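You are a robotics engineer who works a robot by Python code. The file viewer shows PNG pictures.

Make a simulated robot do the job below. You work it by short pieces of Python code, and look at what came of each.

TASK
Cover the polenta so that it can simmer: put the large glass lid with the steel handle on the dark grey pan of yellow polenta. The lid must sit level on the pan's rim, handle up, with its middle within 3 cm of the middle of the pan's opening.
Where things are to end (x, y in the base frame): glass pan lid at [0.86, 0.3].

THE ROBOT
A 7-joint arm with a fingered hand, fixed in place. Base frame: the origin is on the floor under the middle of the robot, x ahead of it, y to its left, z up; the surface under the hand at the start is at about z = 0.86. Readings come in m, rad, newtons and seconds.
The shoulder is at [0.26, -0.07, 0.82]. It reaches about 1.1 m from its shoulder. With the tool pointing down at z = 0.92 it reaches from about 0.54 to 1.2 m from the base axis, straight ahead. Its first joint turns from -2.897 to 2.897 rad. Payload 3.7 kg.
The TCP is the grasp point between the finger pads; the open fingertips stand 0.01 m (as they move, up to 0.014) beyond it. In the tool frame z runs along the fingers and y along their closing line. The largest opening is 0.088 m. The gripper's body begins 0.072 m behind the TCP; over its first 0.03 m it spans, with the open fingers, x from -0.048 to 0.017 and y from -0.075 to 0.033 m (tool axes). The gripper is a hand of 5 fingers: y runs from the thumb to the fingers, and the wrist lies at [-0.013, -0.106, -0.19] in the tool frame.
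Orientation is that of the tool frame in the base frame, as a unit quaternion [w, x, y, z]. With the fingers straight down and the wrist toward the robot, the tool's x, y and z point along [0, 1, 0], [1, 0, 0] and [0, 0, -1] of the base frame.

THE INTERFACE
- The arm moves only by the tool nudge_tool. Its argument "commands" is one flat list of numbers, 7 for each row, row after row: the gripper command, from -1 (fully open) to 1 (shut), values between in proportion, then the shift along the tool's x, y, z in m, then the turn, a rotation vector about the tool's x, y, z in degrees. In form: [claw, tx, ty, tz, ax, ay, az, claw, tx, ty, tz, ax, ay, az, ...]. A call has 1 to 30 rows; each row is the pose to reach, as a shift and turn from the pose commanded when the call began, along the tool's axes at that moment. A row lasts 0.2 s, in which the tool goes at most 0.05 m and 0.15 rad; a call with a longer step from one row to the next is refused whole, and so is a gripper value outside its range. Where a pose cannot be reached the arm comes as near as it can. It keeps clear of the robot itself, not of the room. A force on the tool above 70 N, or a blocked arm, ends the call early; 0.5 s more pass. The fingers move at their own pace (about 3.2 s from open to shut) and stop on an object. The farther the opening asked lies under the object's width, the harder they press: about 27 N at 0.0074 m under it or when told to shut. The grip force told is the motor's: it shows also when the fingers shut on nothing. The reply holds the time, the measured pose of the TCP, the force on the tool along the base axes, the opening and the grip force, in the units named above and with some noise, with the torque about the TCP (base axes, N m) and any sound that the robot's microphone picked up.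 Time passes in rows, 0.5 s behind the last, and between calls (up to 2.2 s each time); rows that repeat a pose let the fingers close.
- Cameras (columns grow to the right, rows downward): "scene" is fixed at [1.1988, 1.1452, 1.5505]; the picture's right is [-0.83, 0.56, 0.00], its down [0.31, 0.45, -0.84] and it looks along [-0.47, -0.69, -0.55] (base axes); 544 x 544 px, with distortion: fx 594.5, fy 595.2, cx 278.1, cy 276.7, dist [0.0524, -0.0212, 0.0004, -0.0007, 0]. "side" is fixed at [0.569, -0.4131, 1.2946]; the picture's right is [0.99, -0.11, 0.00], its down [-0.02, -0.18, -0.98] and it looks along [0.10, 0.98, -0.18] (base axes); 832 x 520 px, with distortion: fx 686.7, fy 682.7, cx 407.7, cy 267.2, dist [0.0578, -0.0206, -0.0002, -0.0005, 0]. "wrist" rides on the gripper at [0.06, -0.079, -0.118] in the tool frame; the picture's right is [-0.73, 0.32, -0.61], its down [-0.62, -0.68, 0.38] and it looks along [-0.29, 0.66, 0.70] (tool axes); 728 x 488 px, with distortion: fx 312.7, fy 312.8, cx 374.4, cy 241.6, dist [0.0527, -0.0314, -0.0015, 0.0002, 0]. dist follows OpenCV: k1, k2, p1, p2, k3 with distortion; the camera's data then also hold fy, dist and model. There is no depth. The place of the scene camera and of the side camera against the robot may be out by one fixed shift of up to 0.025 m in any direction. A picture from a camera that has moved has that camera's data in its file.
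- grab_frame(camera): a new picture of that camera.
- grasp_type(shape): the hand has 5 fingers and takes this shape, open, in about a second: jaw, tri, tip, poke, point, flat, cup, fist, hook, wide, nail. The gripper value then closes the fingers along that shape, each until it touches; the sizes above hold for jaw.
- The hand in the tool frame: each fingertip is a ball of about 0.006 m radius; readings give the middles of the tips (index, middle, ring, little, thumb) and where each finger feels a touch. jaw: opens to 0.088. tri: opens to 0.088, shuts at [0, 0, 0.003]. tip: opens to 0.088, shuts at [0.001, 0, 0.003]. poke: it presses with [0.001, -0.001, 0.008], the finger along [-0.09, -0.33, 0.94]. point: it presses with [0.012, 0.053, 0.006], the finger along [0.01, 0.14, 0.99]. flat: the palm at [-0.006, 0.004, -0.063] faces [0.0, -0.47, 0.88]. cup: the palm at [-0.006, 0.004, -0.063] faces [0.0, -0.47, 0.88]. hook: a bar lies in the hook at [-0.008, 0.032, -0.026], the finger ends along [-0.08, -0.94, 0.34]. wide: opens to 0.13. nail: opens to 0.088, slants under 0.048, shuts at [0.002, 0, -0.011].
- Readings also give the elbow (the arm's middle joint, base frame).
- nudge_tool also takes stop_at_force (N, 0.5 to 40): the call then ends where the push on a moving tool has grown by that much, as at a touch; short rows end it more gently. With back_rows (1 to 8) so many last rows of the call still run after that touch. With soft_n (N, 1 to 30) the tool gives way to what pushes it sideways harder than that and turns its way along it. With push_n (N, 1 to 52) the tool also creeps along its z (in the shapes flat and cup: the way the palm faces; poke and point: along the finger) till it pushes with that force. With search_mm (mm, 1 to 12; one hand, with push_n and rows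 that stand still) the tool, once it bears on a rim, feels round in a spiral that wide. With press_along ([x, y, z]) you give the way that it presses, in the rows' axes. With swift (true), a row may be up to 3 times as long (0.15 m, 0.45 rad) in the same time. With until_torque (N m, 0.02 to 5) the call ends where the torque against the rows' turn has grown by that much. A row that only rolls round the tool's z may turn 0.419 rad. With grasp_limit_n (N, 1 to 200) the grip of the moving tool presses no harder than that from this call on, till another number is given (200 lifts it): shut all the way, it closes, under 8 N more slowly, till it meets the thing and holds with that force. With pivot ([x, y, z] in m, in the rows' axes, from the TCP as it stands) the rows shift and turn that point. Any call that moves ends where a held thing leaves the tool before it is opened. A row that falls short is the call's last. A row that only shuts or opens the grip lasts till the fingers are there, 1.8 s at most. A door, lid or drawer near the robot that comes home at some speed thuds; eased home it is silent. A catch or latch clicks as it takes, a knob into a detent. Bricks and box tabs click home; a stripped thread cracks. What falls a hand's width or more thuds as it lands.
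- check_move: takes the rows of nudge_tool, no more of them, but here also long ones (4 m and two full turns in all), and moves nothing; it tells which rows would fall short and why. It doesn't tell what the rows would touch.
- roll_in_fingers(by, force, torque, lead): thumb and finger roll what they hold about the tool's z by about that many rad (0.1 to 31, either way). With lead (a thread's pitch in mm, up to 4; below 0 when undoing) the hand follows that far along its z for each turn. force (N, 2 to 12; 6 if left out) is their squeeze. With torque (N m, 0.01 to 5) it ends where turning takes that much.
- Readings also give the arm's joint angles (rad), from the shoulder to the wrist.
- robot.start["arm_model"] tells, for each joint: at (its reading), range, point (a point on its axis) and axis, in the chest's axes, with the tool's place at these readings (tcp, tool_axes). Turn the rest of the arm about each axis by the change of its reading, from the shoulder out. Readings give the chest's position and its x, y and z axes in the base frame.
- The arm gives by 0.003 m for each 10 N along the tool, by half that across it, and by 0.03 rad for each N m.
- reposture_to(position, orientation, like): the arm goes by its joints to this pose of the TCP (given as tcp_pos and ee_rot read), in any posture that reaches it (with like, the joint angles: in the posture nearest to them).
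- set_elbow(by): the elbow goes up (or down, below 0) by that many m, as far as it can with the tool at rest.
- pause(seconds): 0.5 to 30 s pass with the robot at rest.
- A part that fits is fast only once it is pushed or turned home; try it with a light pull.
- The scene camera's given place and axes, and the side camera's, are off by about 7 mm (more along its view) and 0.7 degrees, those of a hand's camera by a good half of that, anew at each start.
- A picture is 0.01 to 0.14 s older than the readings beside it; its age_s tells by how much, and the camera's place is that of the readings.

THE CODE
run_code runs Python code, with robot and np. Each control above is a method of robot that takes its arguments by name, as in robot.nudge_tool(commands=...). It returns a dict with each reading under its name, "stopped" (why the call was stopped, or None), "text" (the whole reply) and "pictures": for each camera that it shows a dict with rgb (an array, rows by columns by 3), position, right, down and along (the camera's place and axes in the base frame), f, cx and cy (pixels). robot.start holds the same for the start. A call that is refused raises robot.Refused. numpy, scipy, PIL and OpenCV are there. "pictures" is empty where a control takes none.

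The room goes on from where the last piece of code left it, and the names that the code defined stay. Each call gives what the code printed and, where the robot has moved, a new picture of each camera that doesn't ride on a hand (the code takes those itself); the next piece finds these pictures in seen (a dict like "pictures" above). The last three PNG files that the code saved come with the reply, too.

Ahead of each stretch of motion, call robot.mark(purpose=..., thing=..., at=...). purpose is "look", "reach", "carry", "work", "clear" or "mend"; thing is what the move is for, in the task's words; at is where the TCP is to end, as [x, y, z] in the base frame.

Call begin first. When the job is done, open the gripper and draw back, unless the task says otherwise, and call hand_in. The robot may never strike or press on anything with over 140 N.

Request:
begin()

```text
The code runs in /workdir/runs/start0.
t: 0.0
tcp_pos: [0.2446, 0.4601, 1.196]
ee_rot: [0.001, 0.707, 0.707, 0.0]
contact_force: [-0.6, -0.5, 0.3]
torque: [0.02, -0.01, 0.01]
width: 0.0874
grasp_force: 0.1
shape: jaw
fingertips: [[0.0049, 0.0494, 0.0016], [-0.0086, 0.0496, 0.0029], [-0.0234, 0.0509, 0.0005], [-0.0362, 0.0482, -0.0157], [0.0, -0.0499, 0.0012]]
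joint angles: [0.525, -0.784, 1.216, 1.192, 0.295, 1.717, 0.892]
elbow: [0.003, 0.1207, 1.1606]
chest position: [0.261, -0.0002, 0.8197]
chest axes: [[1.0, 0.0004, -0.0004], [-0.0004, 1.0, -0.0006], [0.0004, 0.0006, 1.0]]
at 0 s; pictures: scene, side
```

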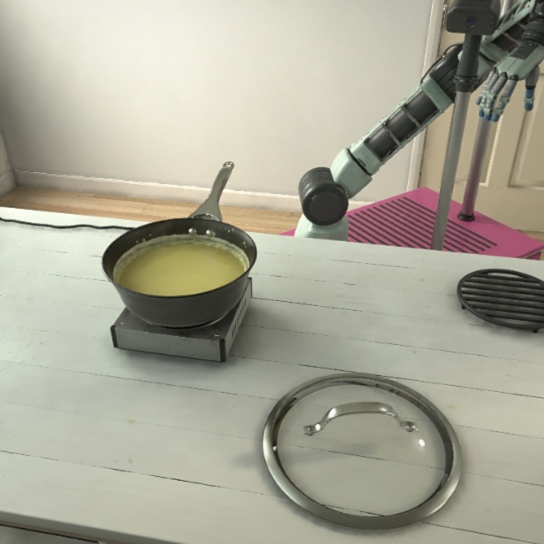

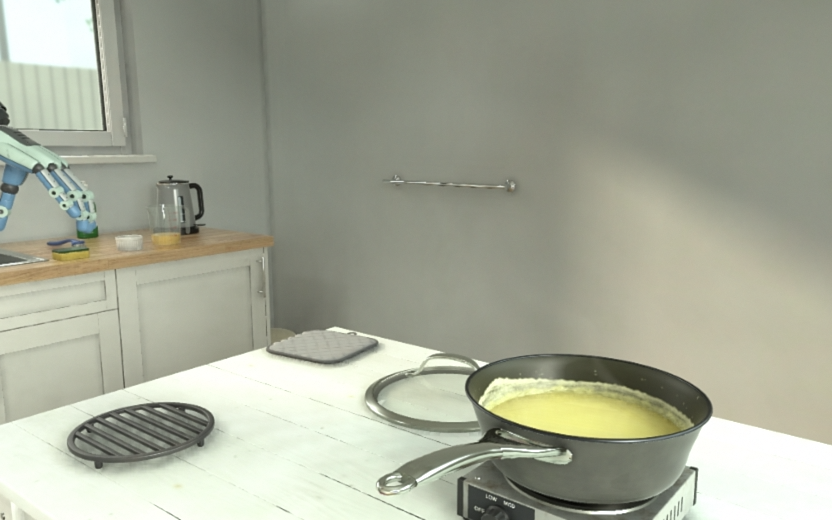

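```python
import cv2, json
from PIL import Image
S=robot.start
print({k:v for k,v in S.items() if k not in('pictures','text')})
for k,p in S['pictures'].items():
    print(k,{a:b for a,b in p.items() if a!='rgb'})
P0=S['pictures']
w=robot.grab_frame(camera='wrist'); print(w.keys())
pw=w['pictures']['wrist']; print({a:b for a,b in pw.items() if a!='rgb'})
Image.fromarray(pw['rgb']).save('w0.png')
def crop(p,box,s,name):
    im=Image.fromarray(p['rgb']).crop(box); im=im.resize((im.width*s,im.height*s),Image.BICUBIC); im.save(name)
crop(P0['scene'],(250,360,480,540),5,'c1.png')
crop(P0['side'],(350,330,730,520),4,'c2.png')
```

```text
{'stopped': None, 't': 0.0, 'tcp_pos': [0.2446, 0.4601, 1.196], 'ee_rot': [0.001, 0.707, 0.707, 0.0], 'contact_force': [-0.6, -0.5, 0.3], 'torque': [0.02, -0.01, 0.01], 'width': 0.0874, 'grasp_force': 0.1, 'shape': 'jaw', 'fingertips': [[0.0049, 0.0494, 0.0016], [-0.0086, 0.0496, 0.0029], [-0.0234, 0.0509, 0.0005], [-0.0362, 0.0482, -0.0157], [0.0, -0.0499, 0.0012]], 'joint angles': [0.525, -0.784, 1.216, 1.192, 0.295, 1.717, 0.892], 'elbow': [0.003, 0.1207, 1.1606], 'chest position': [0.261, -0.0002, 0.8197], 'chest axes': [[1.0, 0.0004, -0.0004], [-0.0004, 1.0, -0.0006], [0.0004, 0.0006, 1.0]], 'arm_model': {'at': [0.525, -0.78383, 1.21597, 1.19189, 0.29531, 1.71653, 0.89204], 'range': [[-2.86234, 2.86234], [-1.46608, 2.05949], [-2.56563, 2.56563], [0.03491, 2.56563], [-2.86234, 2.86234], [-2.00713, 2.00713], [-3.00197, 3.00197]], 'point': [[-0.0003, -0.0704, -0.1596], [-0.0003, -0.0705, 0.0004], [-0.0858, -0.0211, 0.0995], [-0.2568, 0.1231, 0.341], [-0.2371, 0.2281, 0.4296], [-0.1223, 0.4446, 0.5676], [-0.0802, 0.4447, 0.5117]], 'axis': [[0.0004, 0.0006, -1.0], [0.5012, 0.8653, 0.0007], [-0.6112, 0.3534, 0.7082], [-0.4004, 0.6338, -0.6618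], [0.4082, 0.7699, 0.4905], [-0.6218, 0.6279, -0.4681], [0.602, 0.0009, -0.7985]], 'slides': [False, False, False, False, False, False, False], 'tcp': [-0.0164, 0.4574, 0.3778], 'tool_axes': [[-0.0005, 1.0, 0.0008], [1.0, 0.0005, 0.0002], [0.0002, 0.0008, -1.0]]}}
scene {'position': array([1.1988, 1.1452, 1.5505]), 'right': array([-0.8283,  0.5603,  0.    ]), 'down': array([ 0.3077,  0.4549, -0.8357]), 'along': array([-0.4682, -0.6922, -0.5492]), 'f': 594.5, 'cx': 278.1, 'cy': 276.7, 'fy': 595.2, 'dist': array([ 0.0524, -0.0212,  0.0004, -0.0007,  0.    ]), 'model': 'radial', 'age_s': 0.019}
wrist {'position': array([0.1648, 0.5195, 1.3141]), 'right': array([ 0.3221, -0.7261,  0.6075]), 'down': array([-0.681 , -0.6235, -0.3842]), 'along': array([ 0.6577, -0.2899, -0.6952]), 'f': 312.7, 'cx': 374.4, 'cy': 241.6, 'fy': 312.8, 'dist': array([ 0.0527, -0.0314, -0.0015,  0.0002,  0.    ]), 'model': 'radial', 'age_s': 0.04}
side {'position': array([ 0.569 , -0.4131,  1.2946]), 'right': array([ 0.9944, -0.1057,  0.    ]), 'down': array([-0.0191, -0.1798, -0.9835]), 'along': array([ 0.1039,  0.978 , -0.1808]), 'f': 686.7, 'cx': 407.7, 'cy': 267.2, 'fy': 682.7, 'dist': array([ 0.0578, -0.0206, -0.0002, -0.0005,  0.    ]), 'model': 'radial', 'age_s': 0.017}
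dict_keys(['stopped', 'text', 'taken', 'pictures'])
{'position': array([0.1648, 0.5195, 1.3141]), 'right': array([ 0.3221, -0.7261,  0.6075]), 'down': array([-0.681 , -0.6235, -0.3842]), 'along': array([ 0.6577, -0.2899, -0.6952]), 'f': 312.7, 'cx': 374.4, 'cy': 241.6, 'fy': 312.8, 'dist': array([ 0.0527, -0.0314, -0.0015,  0.0002,  0.    ]), 'model': 'radial', 'age_s': 0.04}
at 0 s; pictures: w0.png, c1.png, c2.png
```

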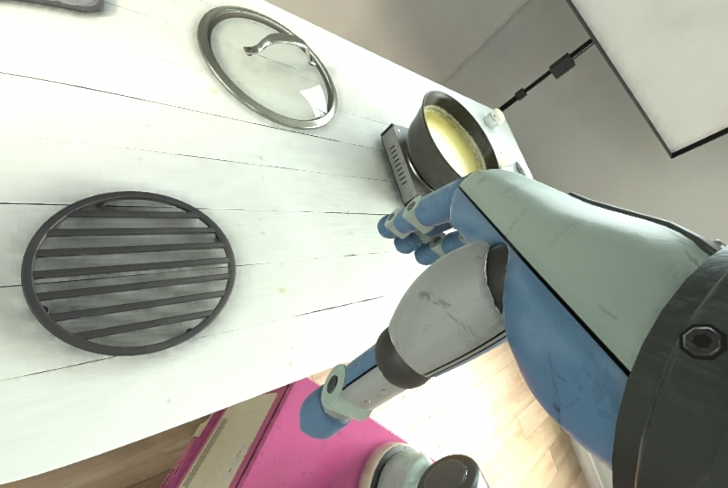

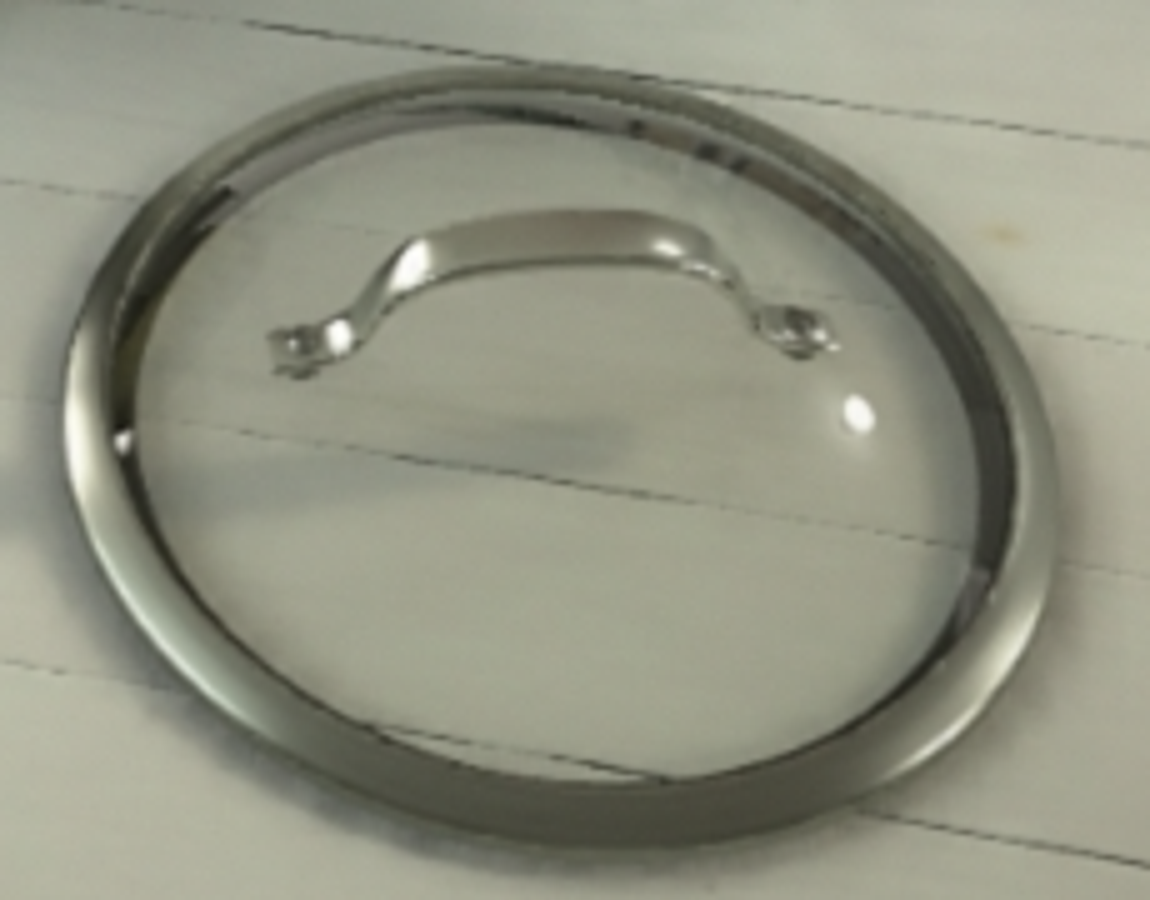

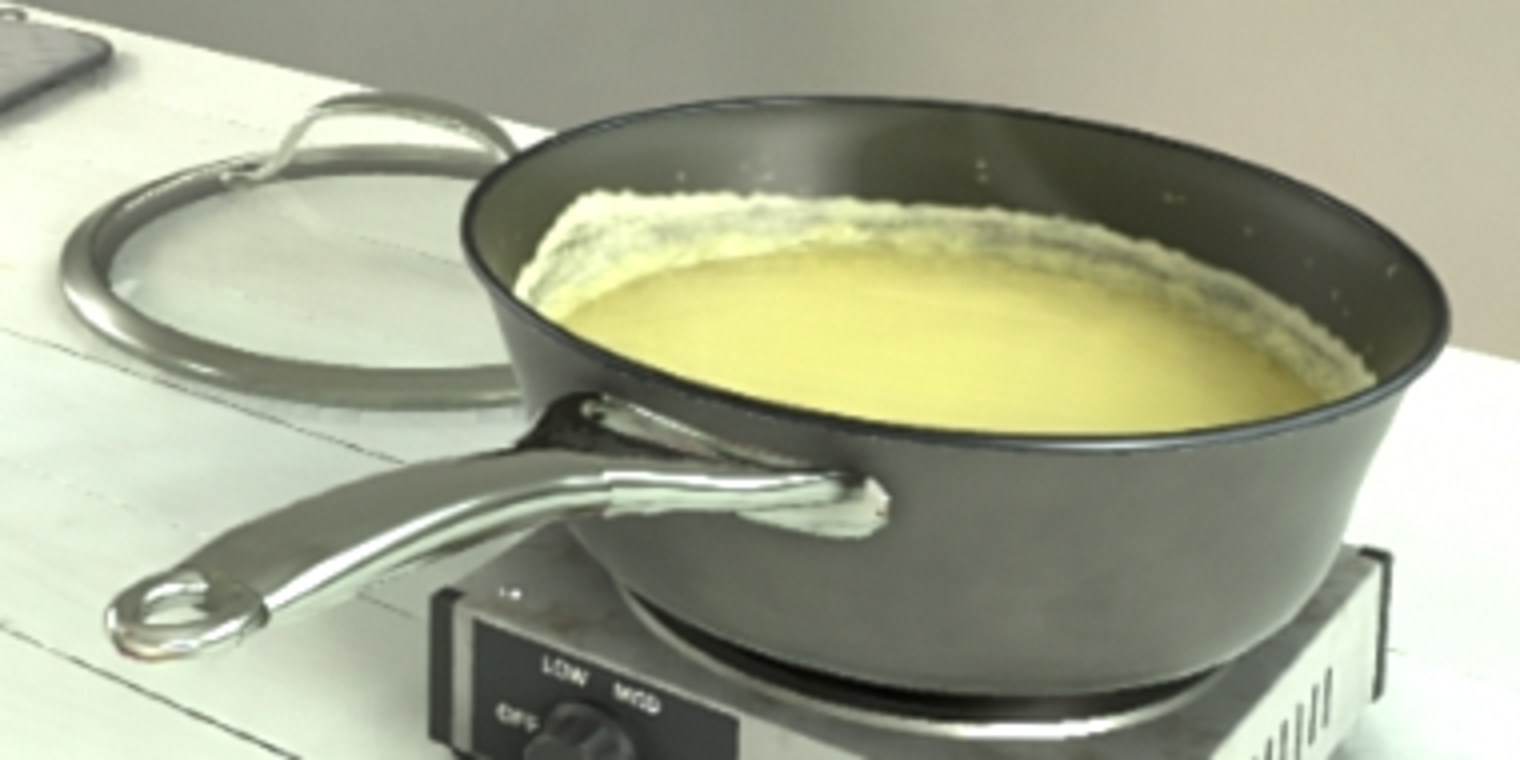

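```python
from scipy.spatial.transform import Rotation as R
from scipy.optimize import least_squares
def Kd(p): return np.array([[p['f'],0,p['cx']],[0,p['fy'],p['cy']],[0,0,1.]]), np.array(p['dist'],float)
def Rc(p):
    M=np.array([p['right'],p['down'],p['along']],float); U,s,V=np.linalg.svd(M); return U@V
def proj(p,X):
    X=np.atleast_2d(X).astype(float); K,d=Kd(p)
    Xc=(X-p['position'])@Rc(p).T
    return cv2.projectPoints(Xc,np.zeros(3),np.zeros(3),K,d)[0].reshape(-1,2)
def ray(p,uv):
    K,d=Kd(p); n=cv2.undistortPoints(np.array(uv,float).reshape(-1,1,2),K,d).reshape(-1,2)
    v=np.c_[n,np.ones(len(n))]@Rc(p); return v/np.linalg.norm(v,axis=1)[:,None]
def onz(p,uv,z):
    v=ray(p,uv); return p['position']+v*((z-p['position'][2])/v[:,2])[:,None]
def tri(obs):
    A=np.zeros((3,3));b=np.zeros(3)
    for p,uv in obs:
        v=ray(p,uv)[0]; M=np.eye(3)-np.outer(v,v); A+=M; b+=M@p['position']
    X=np.linalg.solve(A,b); return X,[np.round(proj(p,X)[0]-uv,1) for p,uv in obs]
def avg(cam,n=6):
    ps=[robot.grab_frame(camera=cam)['pictures'][cam] for _ in range(n)]
    p=dict(ps[-1]); p['rgb']=np.mean([q['rgb'].astype(float) for q in ps],0).round().astype(np.uint8); return p
A0={c:avg(c) for c in('scene','side','wrist')}
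crop(A0['wrist'],(185,0,355,140),7,'c1.png')
crop(A0['scene'],(90,150,280,370),5,'c2.png')
a=Image.fromarray(A0['scene']['rgb']).crop((444,20,544,140)).resize((700,840),Image.BICUBIC)
b=Image.fromarray(A0['side']['rgb']).crop((0,125,100,245)).resize((700,840),Image.BICUBIC)
im=Image.new('RGB',(1400,840)); im.paste(a,(0,0)); im.paste(b,(700,0))
from PIL import ImageDraw
def pose(r):
    q=r['ee_rot']; return np.array(r['tcp_pos'],float), R.from_quat([q[1],q[2],q[3],q[0]]).as_matrix()
p0,R0=pose(S); tips=p0+np.array(S['fingertips'])@R0.T
d=ImageDraw.Draw(im)
for u,v in proj(A0['scene'],tips): x,y=(u+.5-444)*7,(v+.5-20)*7; d.ellipse([x-4,y-4,x+4,y+4],fill='red')
for u,v in proj(A0['side'],tips): x,y=700+(u+.5)*7,(v+.5-125)*7; d.ellipse([x-4,y-4,x+4,y+4],fill='red')
im.save('c3.png')
print(tips)
```

```text
[[0.29400222 0.46499778 1.19446295]
 [0.29420404 0.45149596 1.19318233]
 [0.29550063 0.43669937 1.19560509]
 [0.29277771 0.42392229 1.21181935]
 [0.19470175 0.46009825 1.19472942]]
at 0 s; pictures: c1.png, c2.png, c3.png
```

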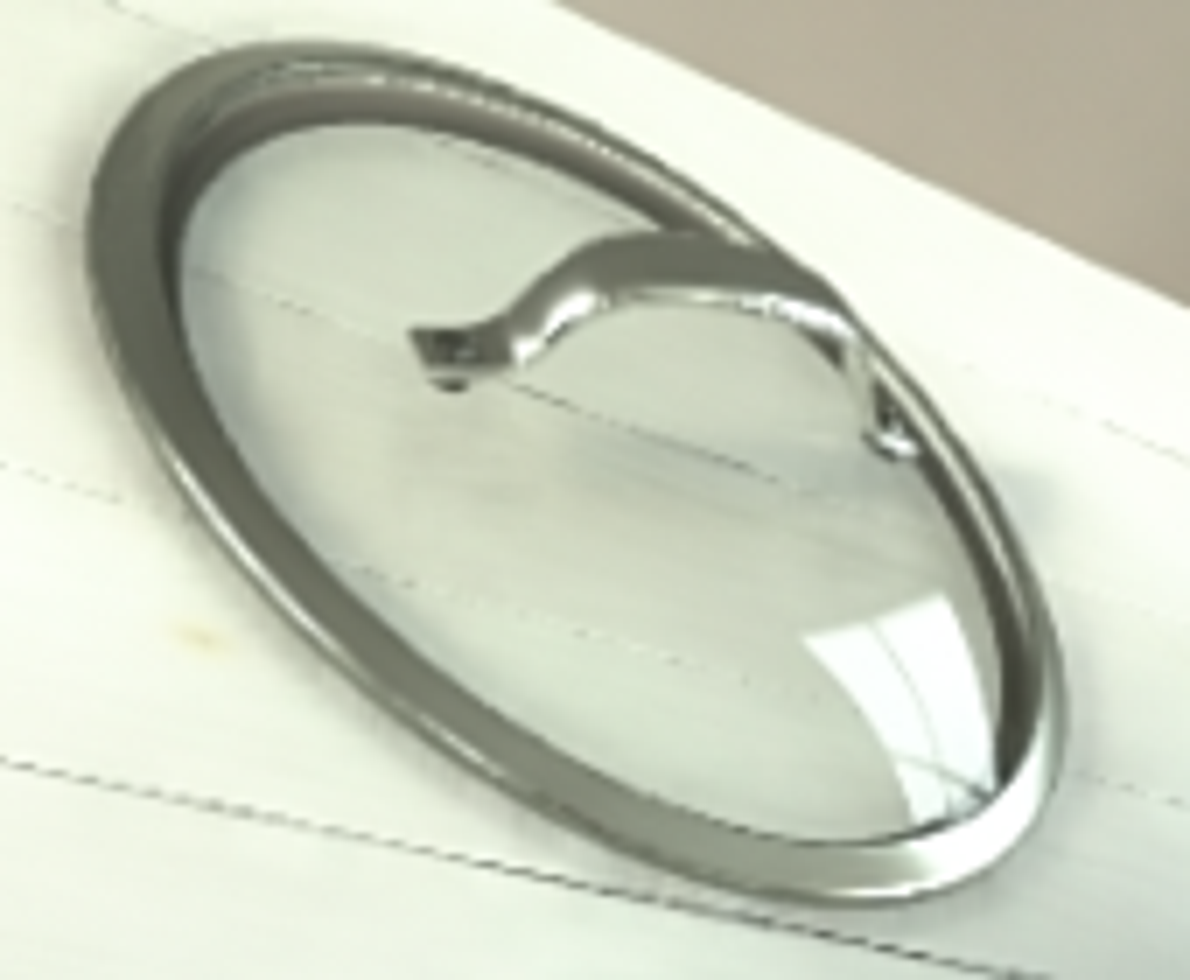

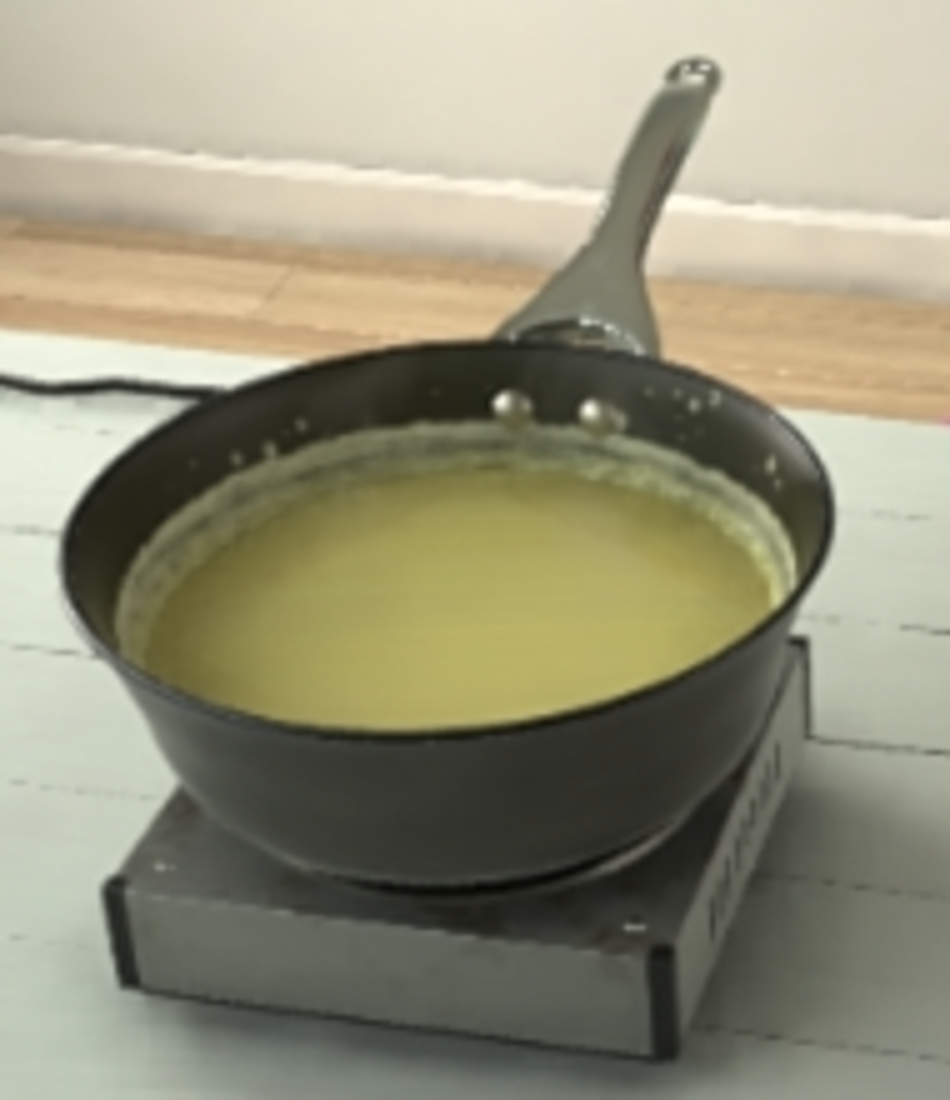

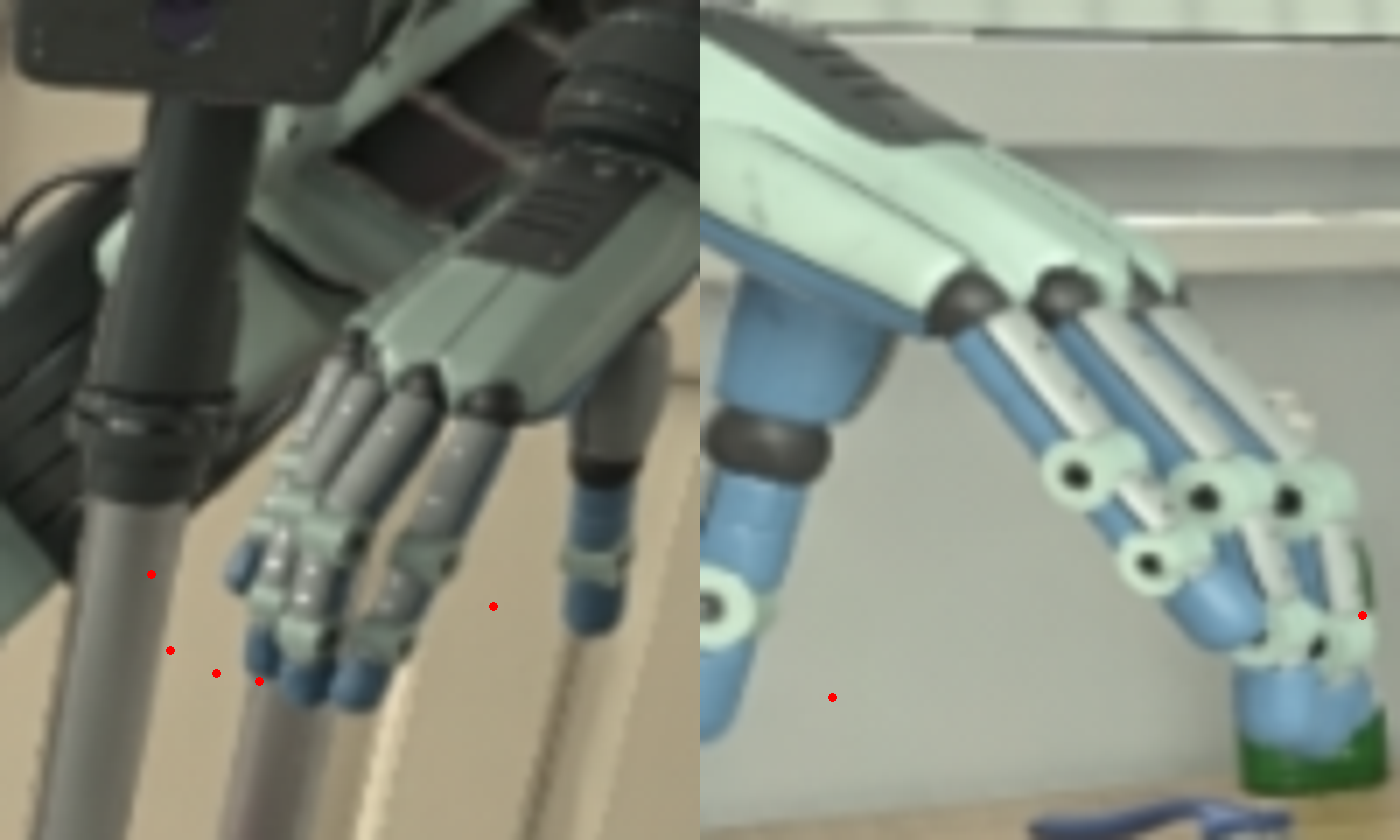

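```python
def un(pts,o,s): return (np.array(pts,float))/s+np.array(o)-.5
lid_scene=un([(65,410),(80,320),(130,220),(200,155),(300,105),(400,77),(520,64),(640,77),(760,120),(880,195),(980,300),(1040,420),(1058,520),(1045,630),(990,720),(900,785),(780,832),(640,852),(500,838),(360,797),(240,728),(150,640),(90,535)],(250,360),5)
lid_wrist=un([(86,240),(105,150),(170,80),(250,48),(330,41),(450,62),(600,125),(730,215),(920,400),(1000,520),(1055,640),(1067,730),(1040,830),(960,890),(850,909),(720,890),(580,835),(450,760),(320,655),(200,520),(125,390)],(185,0),7)
lid_side=un([(60,275),(75,230),(130,190),(200,162),(330,143),(430,143),(85,325),(150,365),(250,395),(380,409),(480,407)],(350,330),4)
pan_scene=un([(60,565),(80,500),(140,440),(220,395),(320,360),(440,340),(560,343),(680,364),(770,405),(820,460),(835,515),(820,570)],(90,150),5)
pan_scene2=un([(760,632),(660,685),(540,724),(410,739),(290,730),(180,697),(105,655)],(90,150),5)
pan_side=un([(461,230),(485,180),(560,135),(680,104),(820,94),(1000,106),(1180,143),(1330,198),(1420,260),(1450,320),(1420,372)],(350,330),4)
pan_side2=un([(1320,420),(1180,447),(1020,450),(850,432),(700,396),(570,345),(490,288)],(350,330),4)
tips_scene=un([(355,688),(308,682),(266,655),(243,573),(592,612)],(444,20),7)
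tips_side={3:un([(1225-700,618)],(0,125),7)[0],4:un([(2,712)],(0,125),7)[0],2:un([(1270-700,715)],(0,125),7)[0]}
rivA={'scene':un([(797,325)],(250,360),5)[0],'wrist':un([(452,347)],(185,0),7)[0],'side':un([(238,174)],(350,330),4)[0]}
rivB={'scene':un([(297,343)],(250,360),5)[0],'wrist':un([(900,425)],(185,0),7)[0]}
stain={'scene':un([(1000,234)],(250,360),5)[0],'wrist':un([(198,635)],(185,0),7)[0]}
hole={'scene':un([(693,73)],(90,150),5)[0],'side':un([(178,605)],(350,330),4)[0]}
htop={'scene':un([(560,232)],(250,360),5)[0],'wrist':un([(730,268)],(185,0),7)[0],'side':un([(400,103)],(350,330),4)[0]}
crop(A0['wrist'],(365,80,525,280),6,'c1.png')
crop(A0['wrist'],(10,180,250,370),5,'c2.png')
a=Image.fromarray(A0['scene']['rgb']).crop((444,255,544,345)).resize((600,540),Image.BICUBIC)
b=Image.fromarray(A0['side']['rgb']).crop((60,395,225,500)).resize((990,630),Image.BICUBIC)
im=Image.new('RGB',(1590,630)); im.paste(a,(0,0)); im.paste(b,(600,0)); im.save('c3.png')
print(proj(A0['wrist'],tips))
```

```text
[[388.87077353 227.92994735]
 [403.55075284 242.8176311 ]
 [423.61578357 254.85686855]
 [457.55766189 261.70676726]
 [322.30789779 406.47822139]]
at 0 s; pictures: c1.png, c2.png, c3.png
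```

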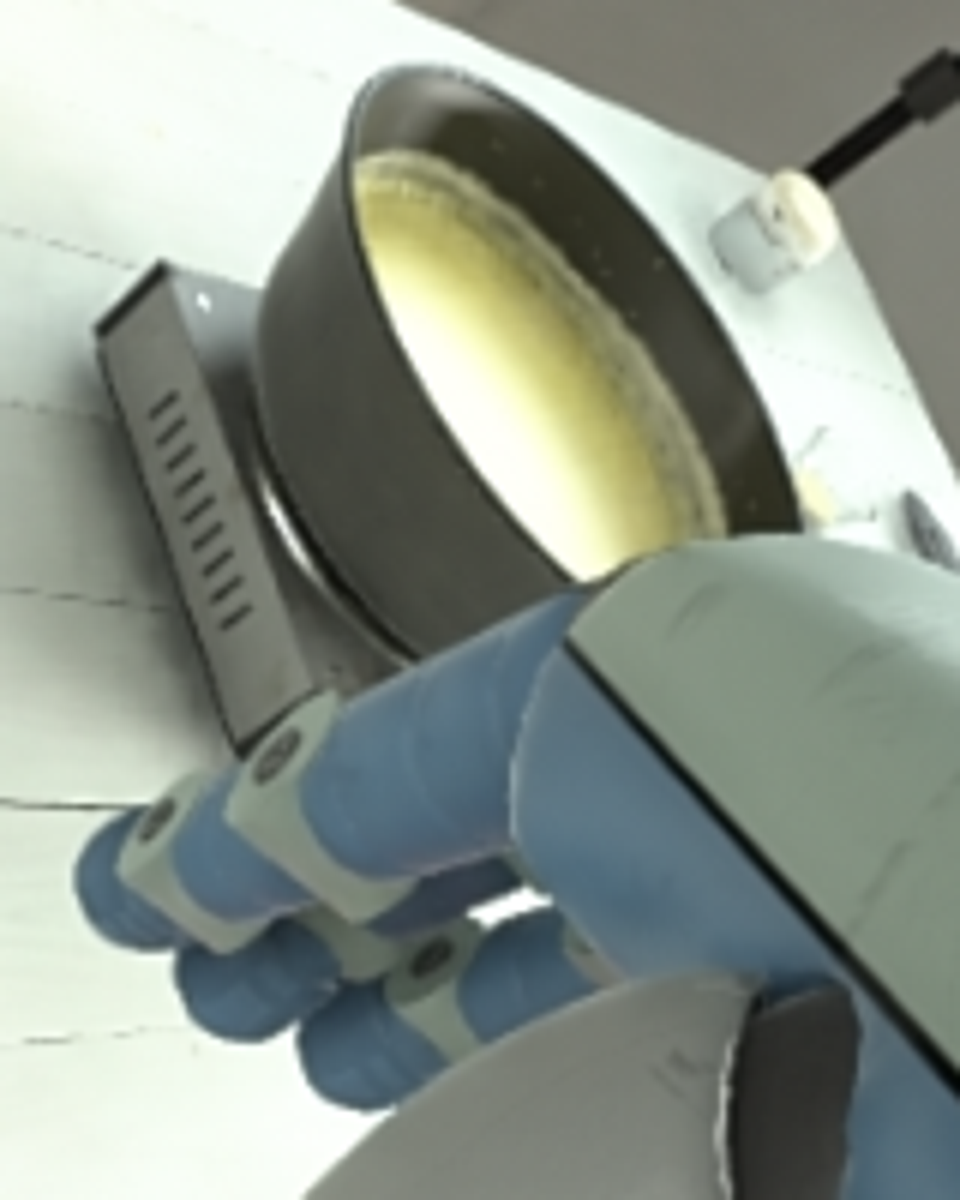

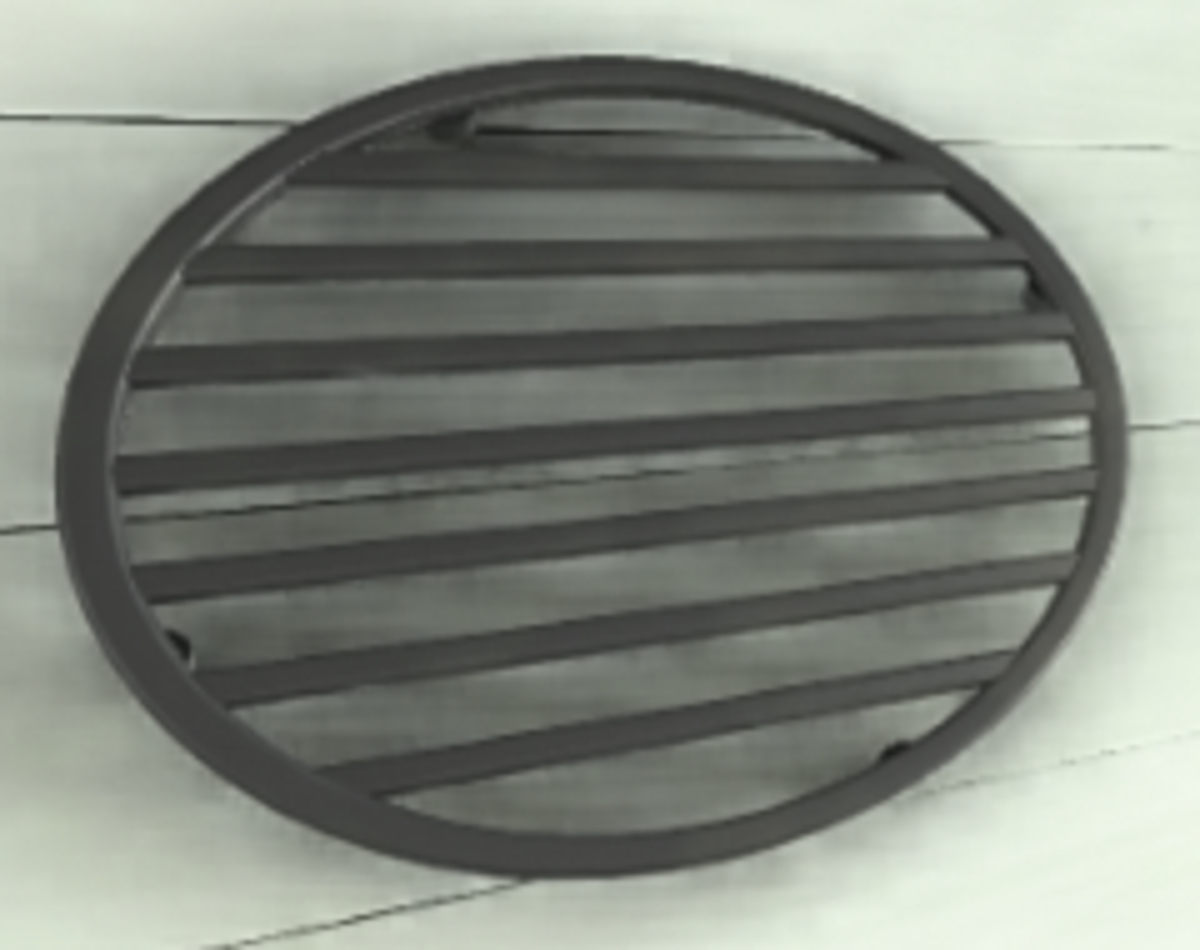

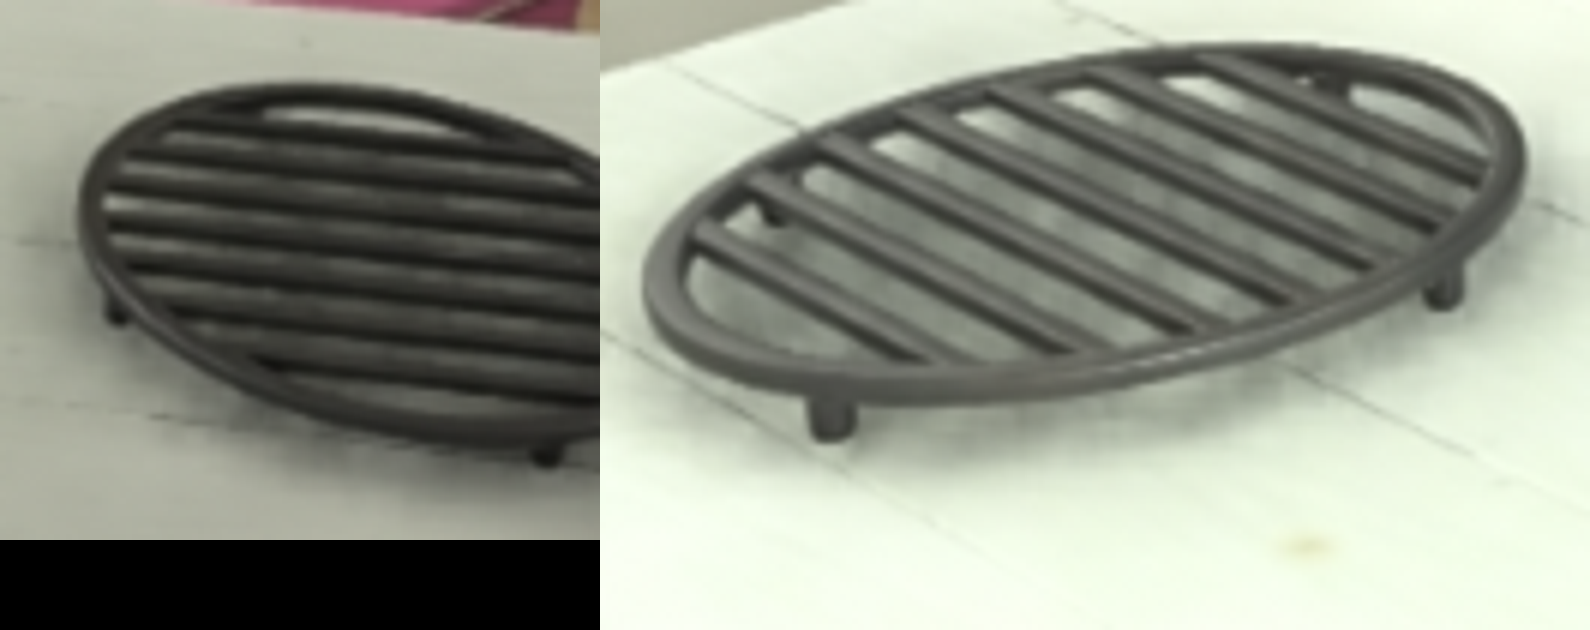

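```python
pan_wrist=un([(343,140),(362,85),(420,63),(500,90),(580,158),(660,245),(730,350),(780,450),(800,515)],(365,80),6)
pan_wrist2=un([(350,225),(380,330),(430,425),(490,505),(555,572)],(365,80),6)
tr_wrist=un([(55,490),(80,350),(160,228),(290,125),(440,72),(600,55),(780,78),(940,143),(1060,255),(1128,430),(1105,580),(1020,715),(880,810),(720,865),(560,877),(400,855),(250,790),(130,680)],(10,180),5)
tr_scene=un([(78,210),(100,150),(180,98),(300,80),(440,98),(560,143),(110,290),(200,365),(330,425),(470,447),(580,440)],(444,255),6)
tr_side=un(np.array([(642,280),(680,205),(800,133),(950,83),(1100,52),(1270,41),(1420,62),(1505,110),(1528,165),(1490,238),(1380,308),(1230,362),(1080,394),(920,407),(760,390),(670,345)])-[600,0],(60,395),6)
foot1={'scene':un([(117,320)],(444,255),6)[0],'side':un([(1443-600,300)],(60,395),6)[0],'wrist':un([(1036,293)],(10,180),5)[0]}
foot2={'scene':un([(546,460)],(444,255),6)[0],'wrist':un([(447,128)],(10,180),5)[0]}
screw={'scene':un([(634,927)],(90,150),5)[0],'wrist':un([(204,301)],(365,80),6)[0]}
corner={'scene':un([(664,948)],(90,150),5)[0],'wrist':un([(162,265)],(365,80),6)[0]}
tips_wrist={0:un([(146,878)],(365,80),6)[0],1:un([(246,970)],(365,80),6)[0],2:un([(368,1040)],(365,80),6)[0],4:np.array([324.,413.])}
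def corr(p,dp,dr):
    q=dict(p); M=Rc(p); q['position']=p['position']+dp@M
    M2=R.from_rotvec(dr).as_matrix()@M; q['right'],q['down'],q['along']=M2; return q
th=np.linspace(0,2*np.pi,361)
def circ(c): return np.c_[c[0]+c[3]*np.cos(th),c[1]+c[3]*np.sin(th),np.full(len(th),c[2])]
def cres(p,uv,c,tube):
    X=circ(c); U=proj(p,X); out=[]
    cen=U.mean(0)
    for q in uv:
        i=np.argmin(((U[:-1]-q)**2).sum(1)); t=U[i+1]-U[i-1 if i else -2]; n=np.array([t[1],-t[0]]); n/=np.linalg.norm(n)
        if n@(U[i]-cen)<0:n=-n
        v=ray(p,[U[i],U[i]+n]); mm=np.linalg.norm(v[1]-v[0])*np.linalg.norm(X[i]-p['position'])
        out.append((q-U[i])@n-tube/mm)
    return np.array(out)
PT=dict(rivA=rivA,rivB=rivB,stain=stain,hole=hole,htop=htop,foot1=foot1,foot2=foot2,screw=screw,corner=corner)
PW=dict(htop=3,rivB=1.5)
CI=dict(lid=([.73,.74,.87,.13],{'scene':lid_scene,'side':lid_side,'wrist':lid_wrist},.003),
 pan=([.86,.3,1.03,.13],{'scene':np.r_[pan_scene,pan_scene2],'side':np.r_[pan_side,pan_side2],'wrist':np.r_[pan_wrist,pan_wrist2]},.002),
 triv=([.3,.55,.88,.1],{'scene':tr_scene,'side':tr_side,'wrist':tr_wrist},.005))
VIEWS=dict(A0)
KN=[('scene',tips[i],tips_scene[i],1.5) for i in range(5)]+[('side',tips[i],u,2) for i,u in tips_side.items()]+[('wrist',tips[i],u,3) for i,u in tips_wrist.items()]
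def cams(x):
    C={}
    for k,p in VIEWS.items():
        j={'sc':0,'si':1,'wr':2}[k[:2]]
        q=corr(p,x[3+6*j:6+6*j],x[6+6*j:9+6*j])
        if j<2:q['position']=q['position']+x[:3]
        C[k]=q
    return C
def res(x,det=False):
    C=cams(x); r={}
    r['prior']=np.r_[x[:3]/.015,x[3:6]/[.004,.004,.007],x[6:9]/.007,x[9:12]/[.004,.004,.007],x[12:15]/.007,x[15:18]/[.0025,.0025,.004],x[18:21]/.005]
    r['known']=np.concatenate([(proj(C[c],X)[0]-u)/s for c,X,u,s in KN])
    i=21
    for k,o in PT.items():
        r[k]=np.concatenate([(proj(C[c],x[i:i+3])[0]-u)/PW.get(k,1) for c,u in o.items()]); i+=3
    for k,(c0,o,t) in CI.items():
        for c,u in o.items(): r[k+c]=cres(C[c],u,x[i:i+4],t)
        i+=4
    return r if det else np.concatenate(list(r.values()))
def solve():
    x0=np.r_[np.zeros(21),np.concatenate([tri([(VIEWS[c],u) for c,u in o.items()])[0] for o in PT.values()]),np.concatenate([v[0] for v in CI.values()])]
    s=least_squares(res,x0,x_scale=.01,diff_step=None); x=s.x
    sd=np.sqrt(np.diag(np.linalg.inv(s.jac.T@s.jac)))
    print(np.round(x[:21],4)); out={}; i=21
    for k in PT: out[k]=x[i:i+3]; print(k,x[i:i+3].round(4),sd[i:i+3].round(4)); i+=3
    for k in CI: out[k]=x[i:i+4]; print(k,x[i:i+4].round(4),sd[i:i+4].round(4)); i+=4
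    print({k:round(float(np.sqrt((v**2).mean())),2) for k,v in res(x,True).items()})
    return x,out
np.set_printoptions(suppress=True,linewidth=160)
xs,G=solve(); C=cams(xs)
```

```text
[ 0.0212 -0.0025  0.0027 -0.0021  0.0015  0.0049 -0.0031  0.004   0.0055 -0.0001 -0.0026  0.003   0.0036 -0.0009  0.0004 -0.0009 -0.0005  0.0021  0.005
  0.0018  0.0023]
rivA [0.7185 0.7367 0.8929] [0.0029 0.0024 0.0023]
rivB [0.8472 0.6625 0.895 ] [0.004  0.003  0.0032]
stain [0.6129 0.7234 0.8588] [0.0027 0.0023 0.0026]
hole [0.6315 0.0649 1.0456] [0.0027 0.0036 0.002 ]
htop [0.7821 0.7016 0.934 ] [0.0046 0.0041 0.0038]
foot1 [0.3919 0.5542 0.86  ] [0.0016 0.0016 0.0023]
foot2 [0.3392 0.6753 0.8596] [0.0017 0.0018 0.0027]
screw [0.8679 0.425  0.9172] [0.0037 0.0027 0.0027]
corner [0.8659 0.4445 0.9186] [0.0037 0.0027 0.0027]
lid [0.7793 0.7004 0.8621 0.1422] [0.003  0.0022 0.0021 0.0008]
pan [0.8665 0.3054 1.0172 0.13  ] [0.0033 0.0022 0.0017 0.0007]
triv [0.3046 0.5882 0.8737 0.095 ] [0.0012 0.0013 0.0019 0.0006]
{'prior': 0.57, 'known': 0.55, 'rivA': 0.89, 'rivB': 0.25, 'stain': 0.33, 'hole': 0.28, 'htop': 0.34, 'foot1': 0.3, 'foot2': 0.3, 'screw': 0.35, 'corner': 0.54, 'lidscene': 0.88, 'lidside': 0.9, 'lidwrist': 0.5, 'panscene': 0.36, 'panside': 0.38, 'panwrist': 0.53, 'trivscene': 0.47, 'trivside': 0.32, 'trivwrist': 0.6}
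at 0 s; pictures: none, as the robot has not moved
```

```python
AM=S['arm_model']; CH=np.array(S['chest position']); CA=np.array(S['chest axes'])
def fk(q):
    pts=[np.array(p,float) for p in AM['point']]; ax=[np.array(a,float) for a in AM['axis']]
    tcp=np.array(AM['tcp'],float); T=np.array(AM['tool_axes'],float).T
    for i in range(7):
        Rm=R.from_rotvec(ax[i]/np.linalg.norm(ax[i])*(q[i]-AM['at'][i])).as_matrix(); o=pts[i]
        for j in range(i+1,7): pts[j]=o+Rm@(pts[j]-o); ax[j]=Rm@ax[j]
        tcp=o+Rm@(tcp-o); T=Rm@T
    return CH+np.array(pts)@CA, CH+tcp@CA, CA.T@T
J,t_,T_=fk(S['joint angles']); print(J,t_)
box=(270,0,544,270); s=4
im=Image.fromarray(A0['scene']['rgb']).crop(box); im=im.resize((im.width*s,im.height*s),Image.BICUBIC); d=ImageDraw.Draw(im)
for u,v in proj(C['scene'],J): x,y=(u+.5-box[0])*s,(v+.5-box[1])*s; d.ellipse([x-4,y-4,x+4,y+4],fill='red')
im.save('c1.png')
crop(A0['wrist'],(130,330,630,488),3,'c2.png')
crop(A0['side'],(0,0,260,520),2,'c3.png')
def Rdown(yaw):
    a=np.radians(yaw); y=np.array([np.cos(a),np.sin(a),0]); z=np.array([0,0,-1.]); return np.c_[np.cross(y,z),y,z]
cmd=[p0.copy(),R0.copy()]
def rows(path):
    out=[]
    for g,p,Rm in path:
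        out+= [float(g)]+list(map(float,cmd[1].T@(np.array(p)-cmd[0])))+list(map(float,np.degrees(R.from_matrix(cmd[1].T@Rm).as_rotvec())))
    return out
tgt=np.array([.78,.70,1.02])
n=22; path=[]
for i in range(1,n+1):
    u=i/n; s_=.5-.5*np.cos(np.pi*u); path.append((-1,p0+(tgt-p0)*s_,Rdown(60*s_)))
r=robot.check_move(commands=rows(path)); print(r)
```

```text
[[ 0.26066432 -0.07069588  0.66014236]
 [ 0.26072836 -0.07069988  0.82014242]
 [ 0.17523366 -0.02126618  0.91923019]
 [ 0.00423655  0.12303167  1.1606738 ]
 [ 0.02392949  0.22810476  1.24918873]
 [ 0.13870003  0.4447479   1.38698862]
 [ 0.18077826  0.44478171  1.33107214]] [0.244526   0.45732283 1.19713226]
{'stopped': None, 'text': "would fall short: row 6, 7, 8, 9, 10, 11, 12, 13, 14, 15, 16, 17, 18, 19, 20, 21, 22 (row 6: the arm would meet the robot's body; short by 0.005 m and 0.017 rad; no clear posture reaches the last pose from here; it does with the tool turned by [0.454, -0.262, 0.0] rad about the base axes)\nfingertips at the last pose, as now bent (base frame): [[0.799, 0.743, 1.019], [0.812, 0.737, 1.018], [0.824, 0.73, 1.021], [0.834, 0.722, 1.037], [0.754, 0.655, 1.02]]", 'would fall short': "row 6, 7, 8, 9, 10, 11, 12, 13, 14, 15, 16, 17, 18, 19, 20, 21, 22 (row 6: the arm would meet the robot's body; short by 0.005 m and 0.017 rad; no clear posture reaches the last pose from here; it does with the tool turned by [0.454, -0.262, 0.0] rad about the base axes)", 'fingertips at the last pose, as now bent (base frame)': [[0.799, 0.743, 1.019], [0.812, 0.737, 1.018], [0.824, 0.73, 1.021], [0.834, 0.722, 1.037], [0.754, 0.655, 1.02]], 'pictures': {}}
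at 0 s; pictures: scene, side, c1.png, c2.png, c3.png
```

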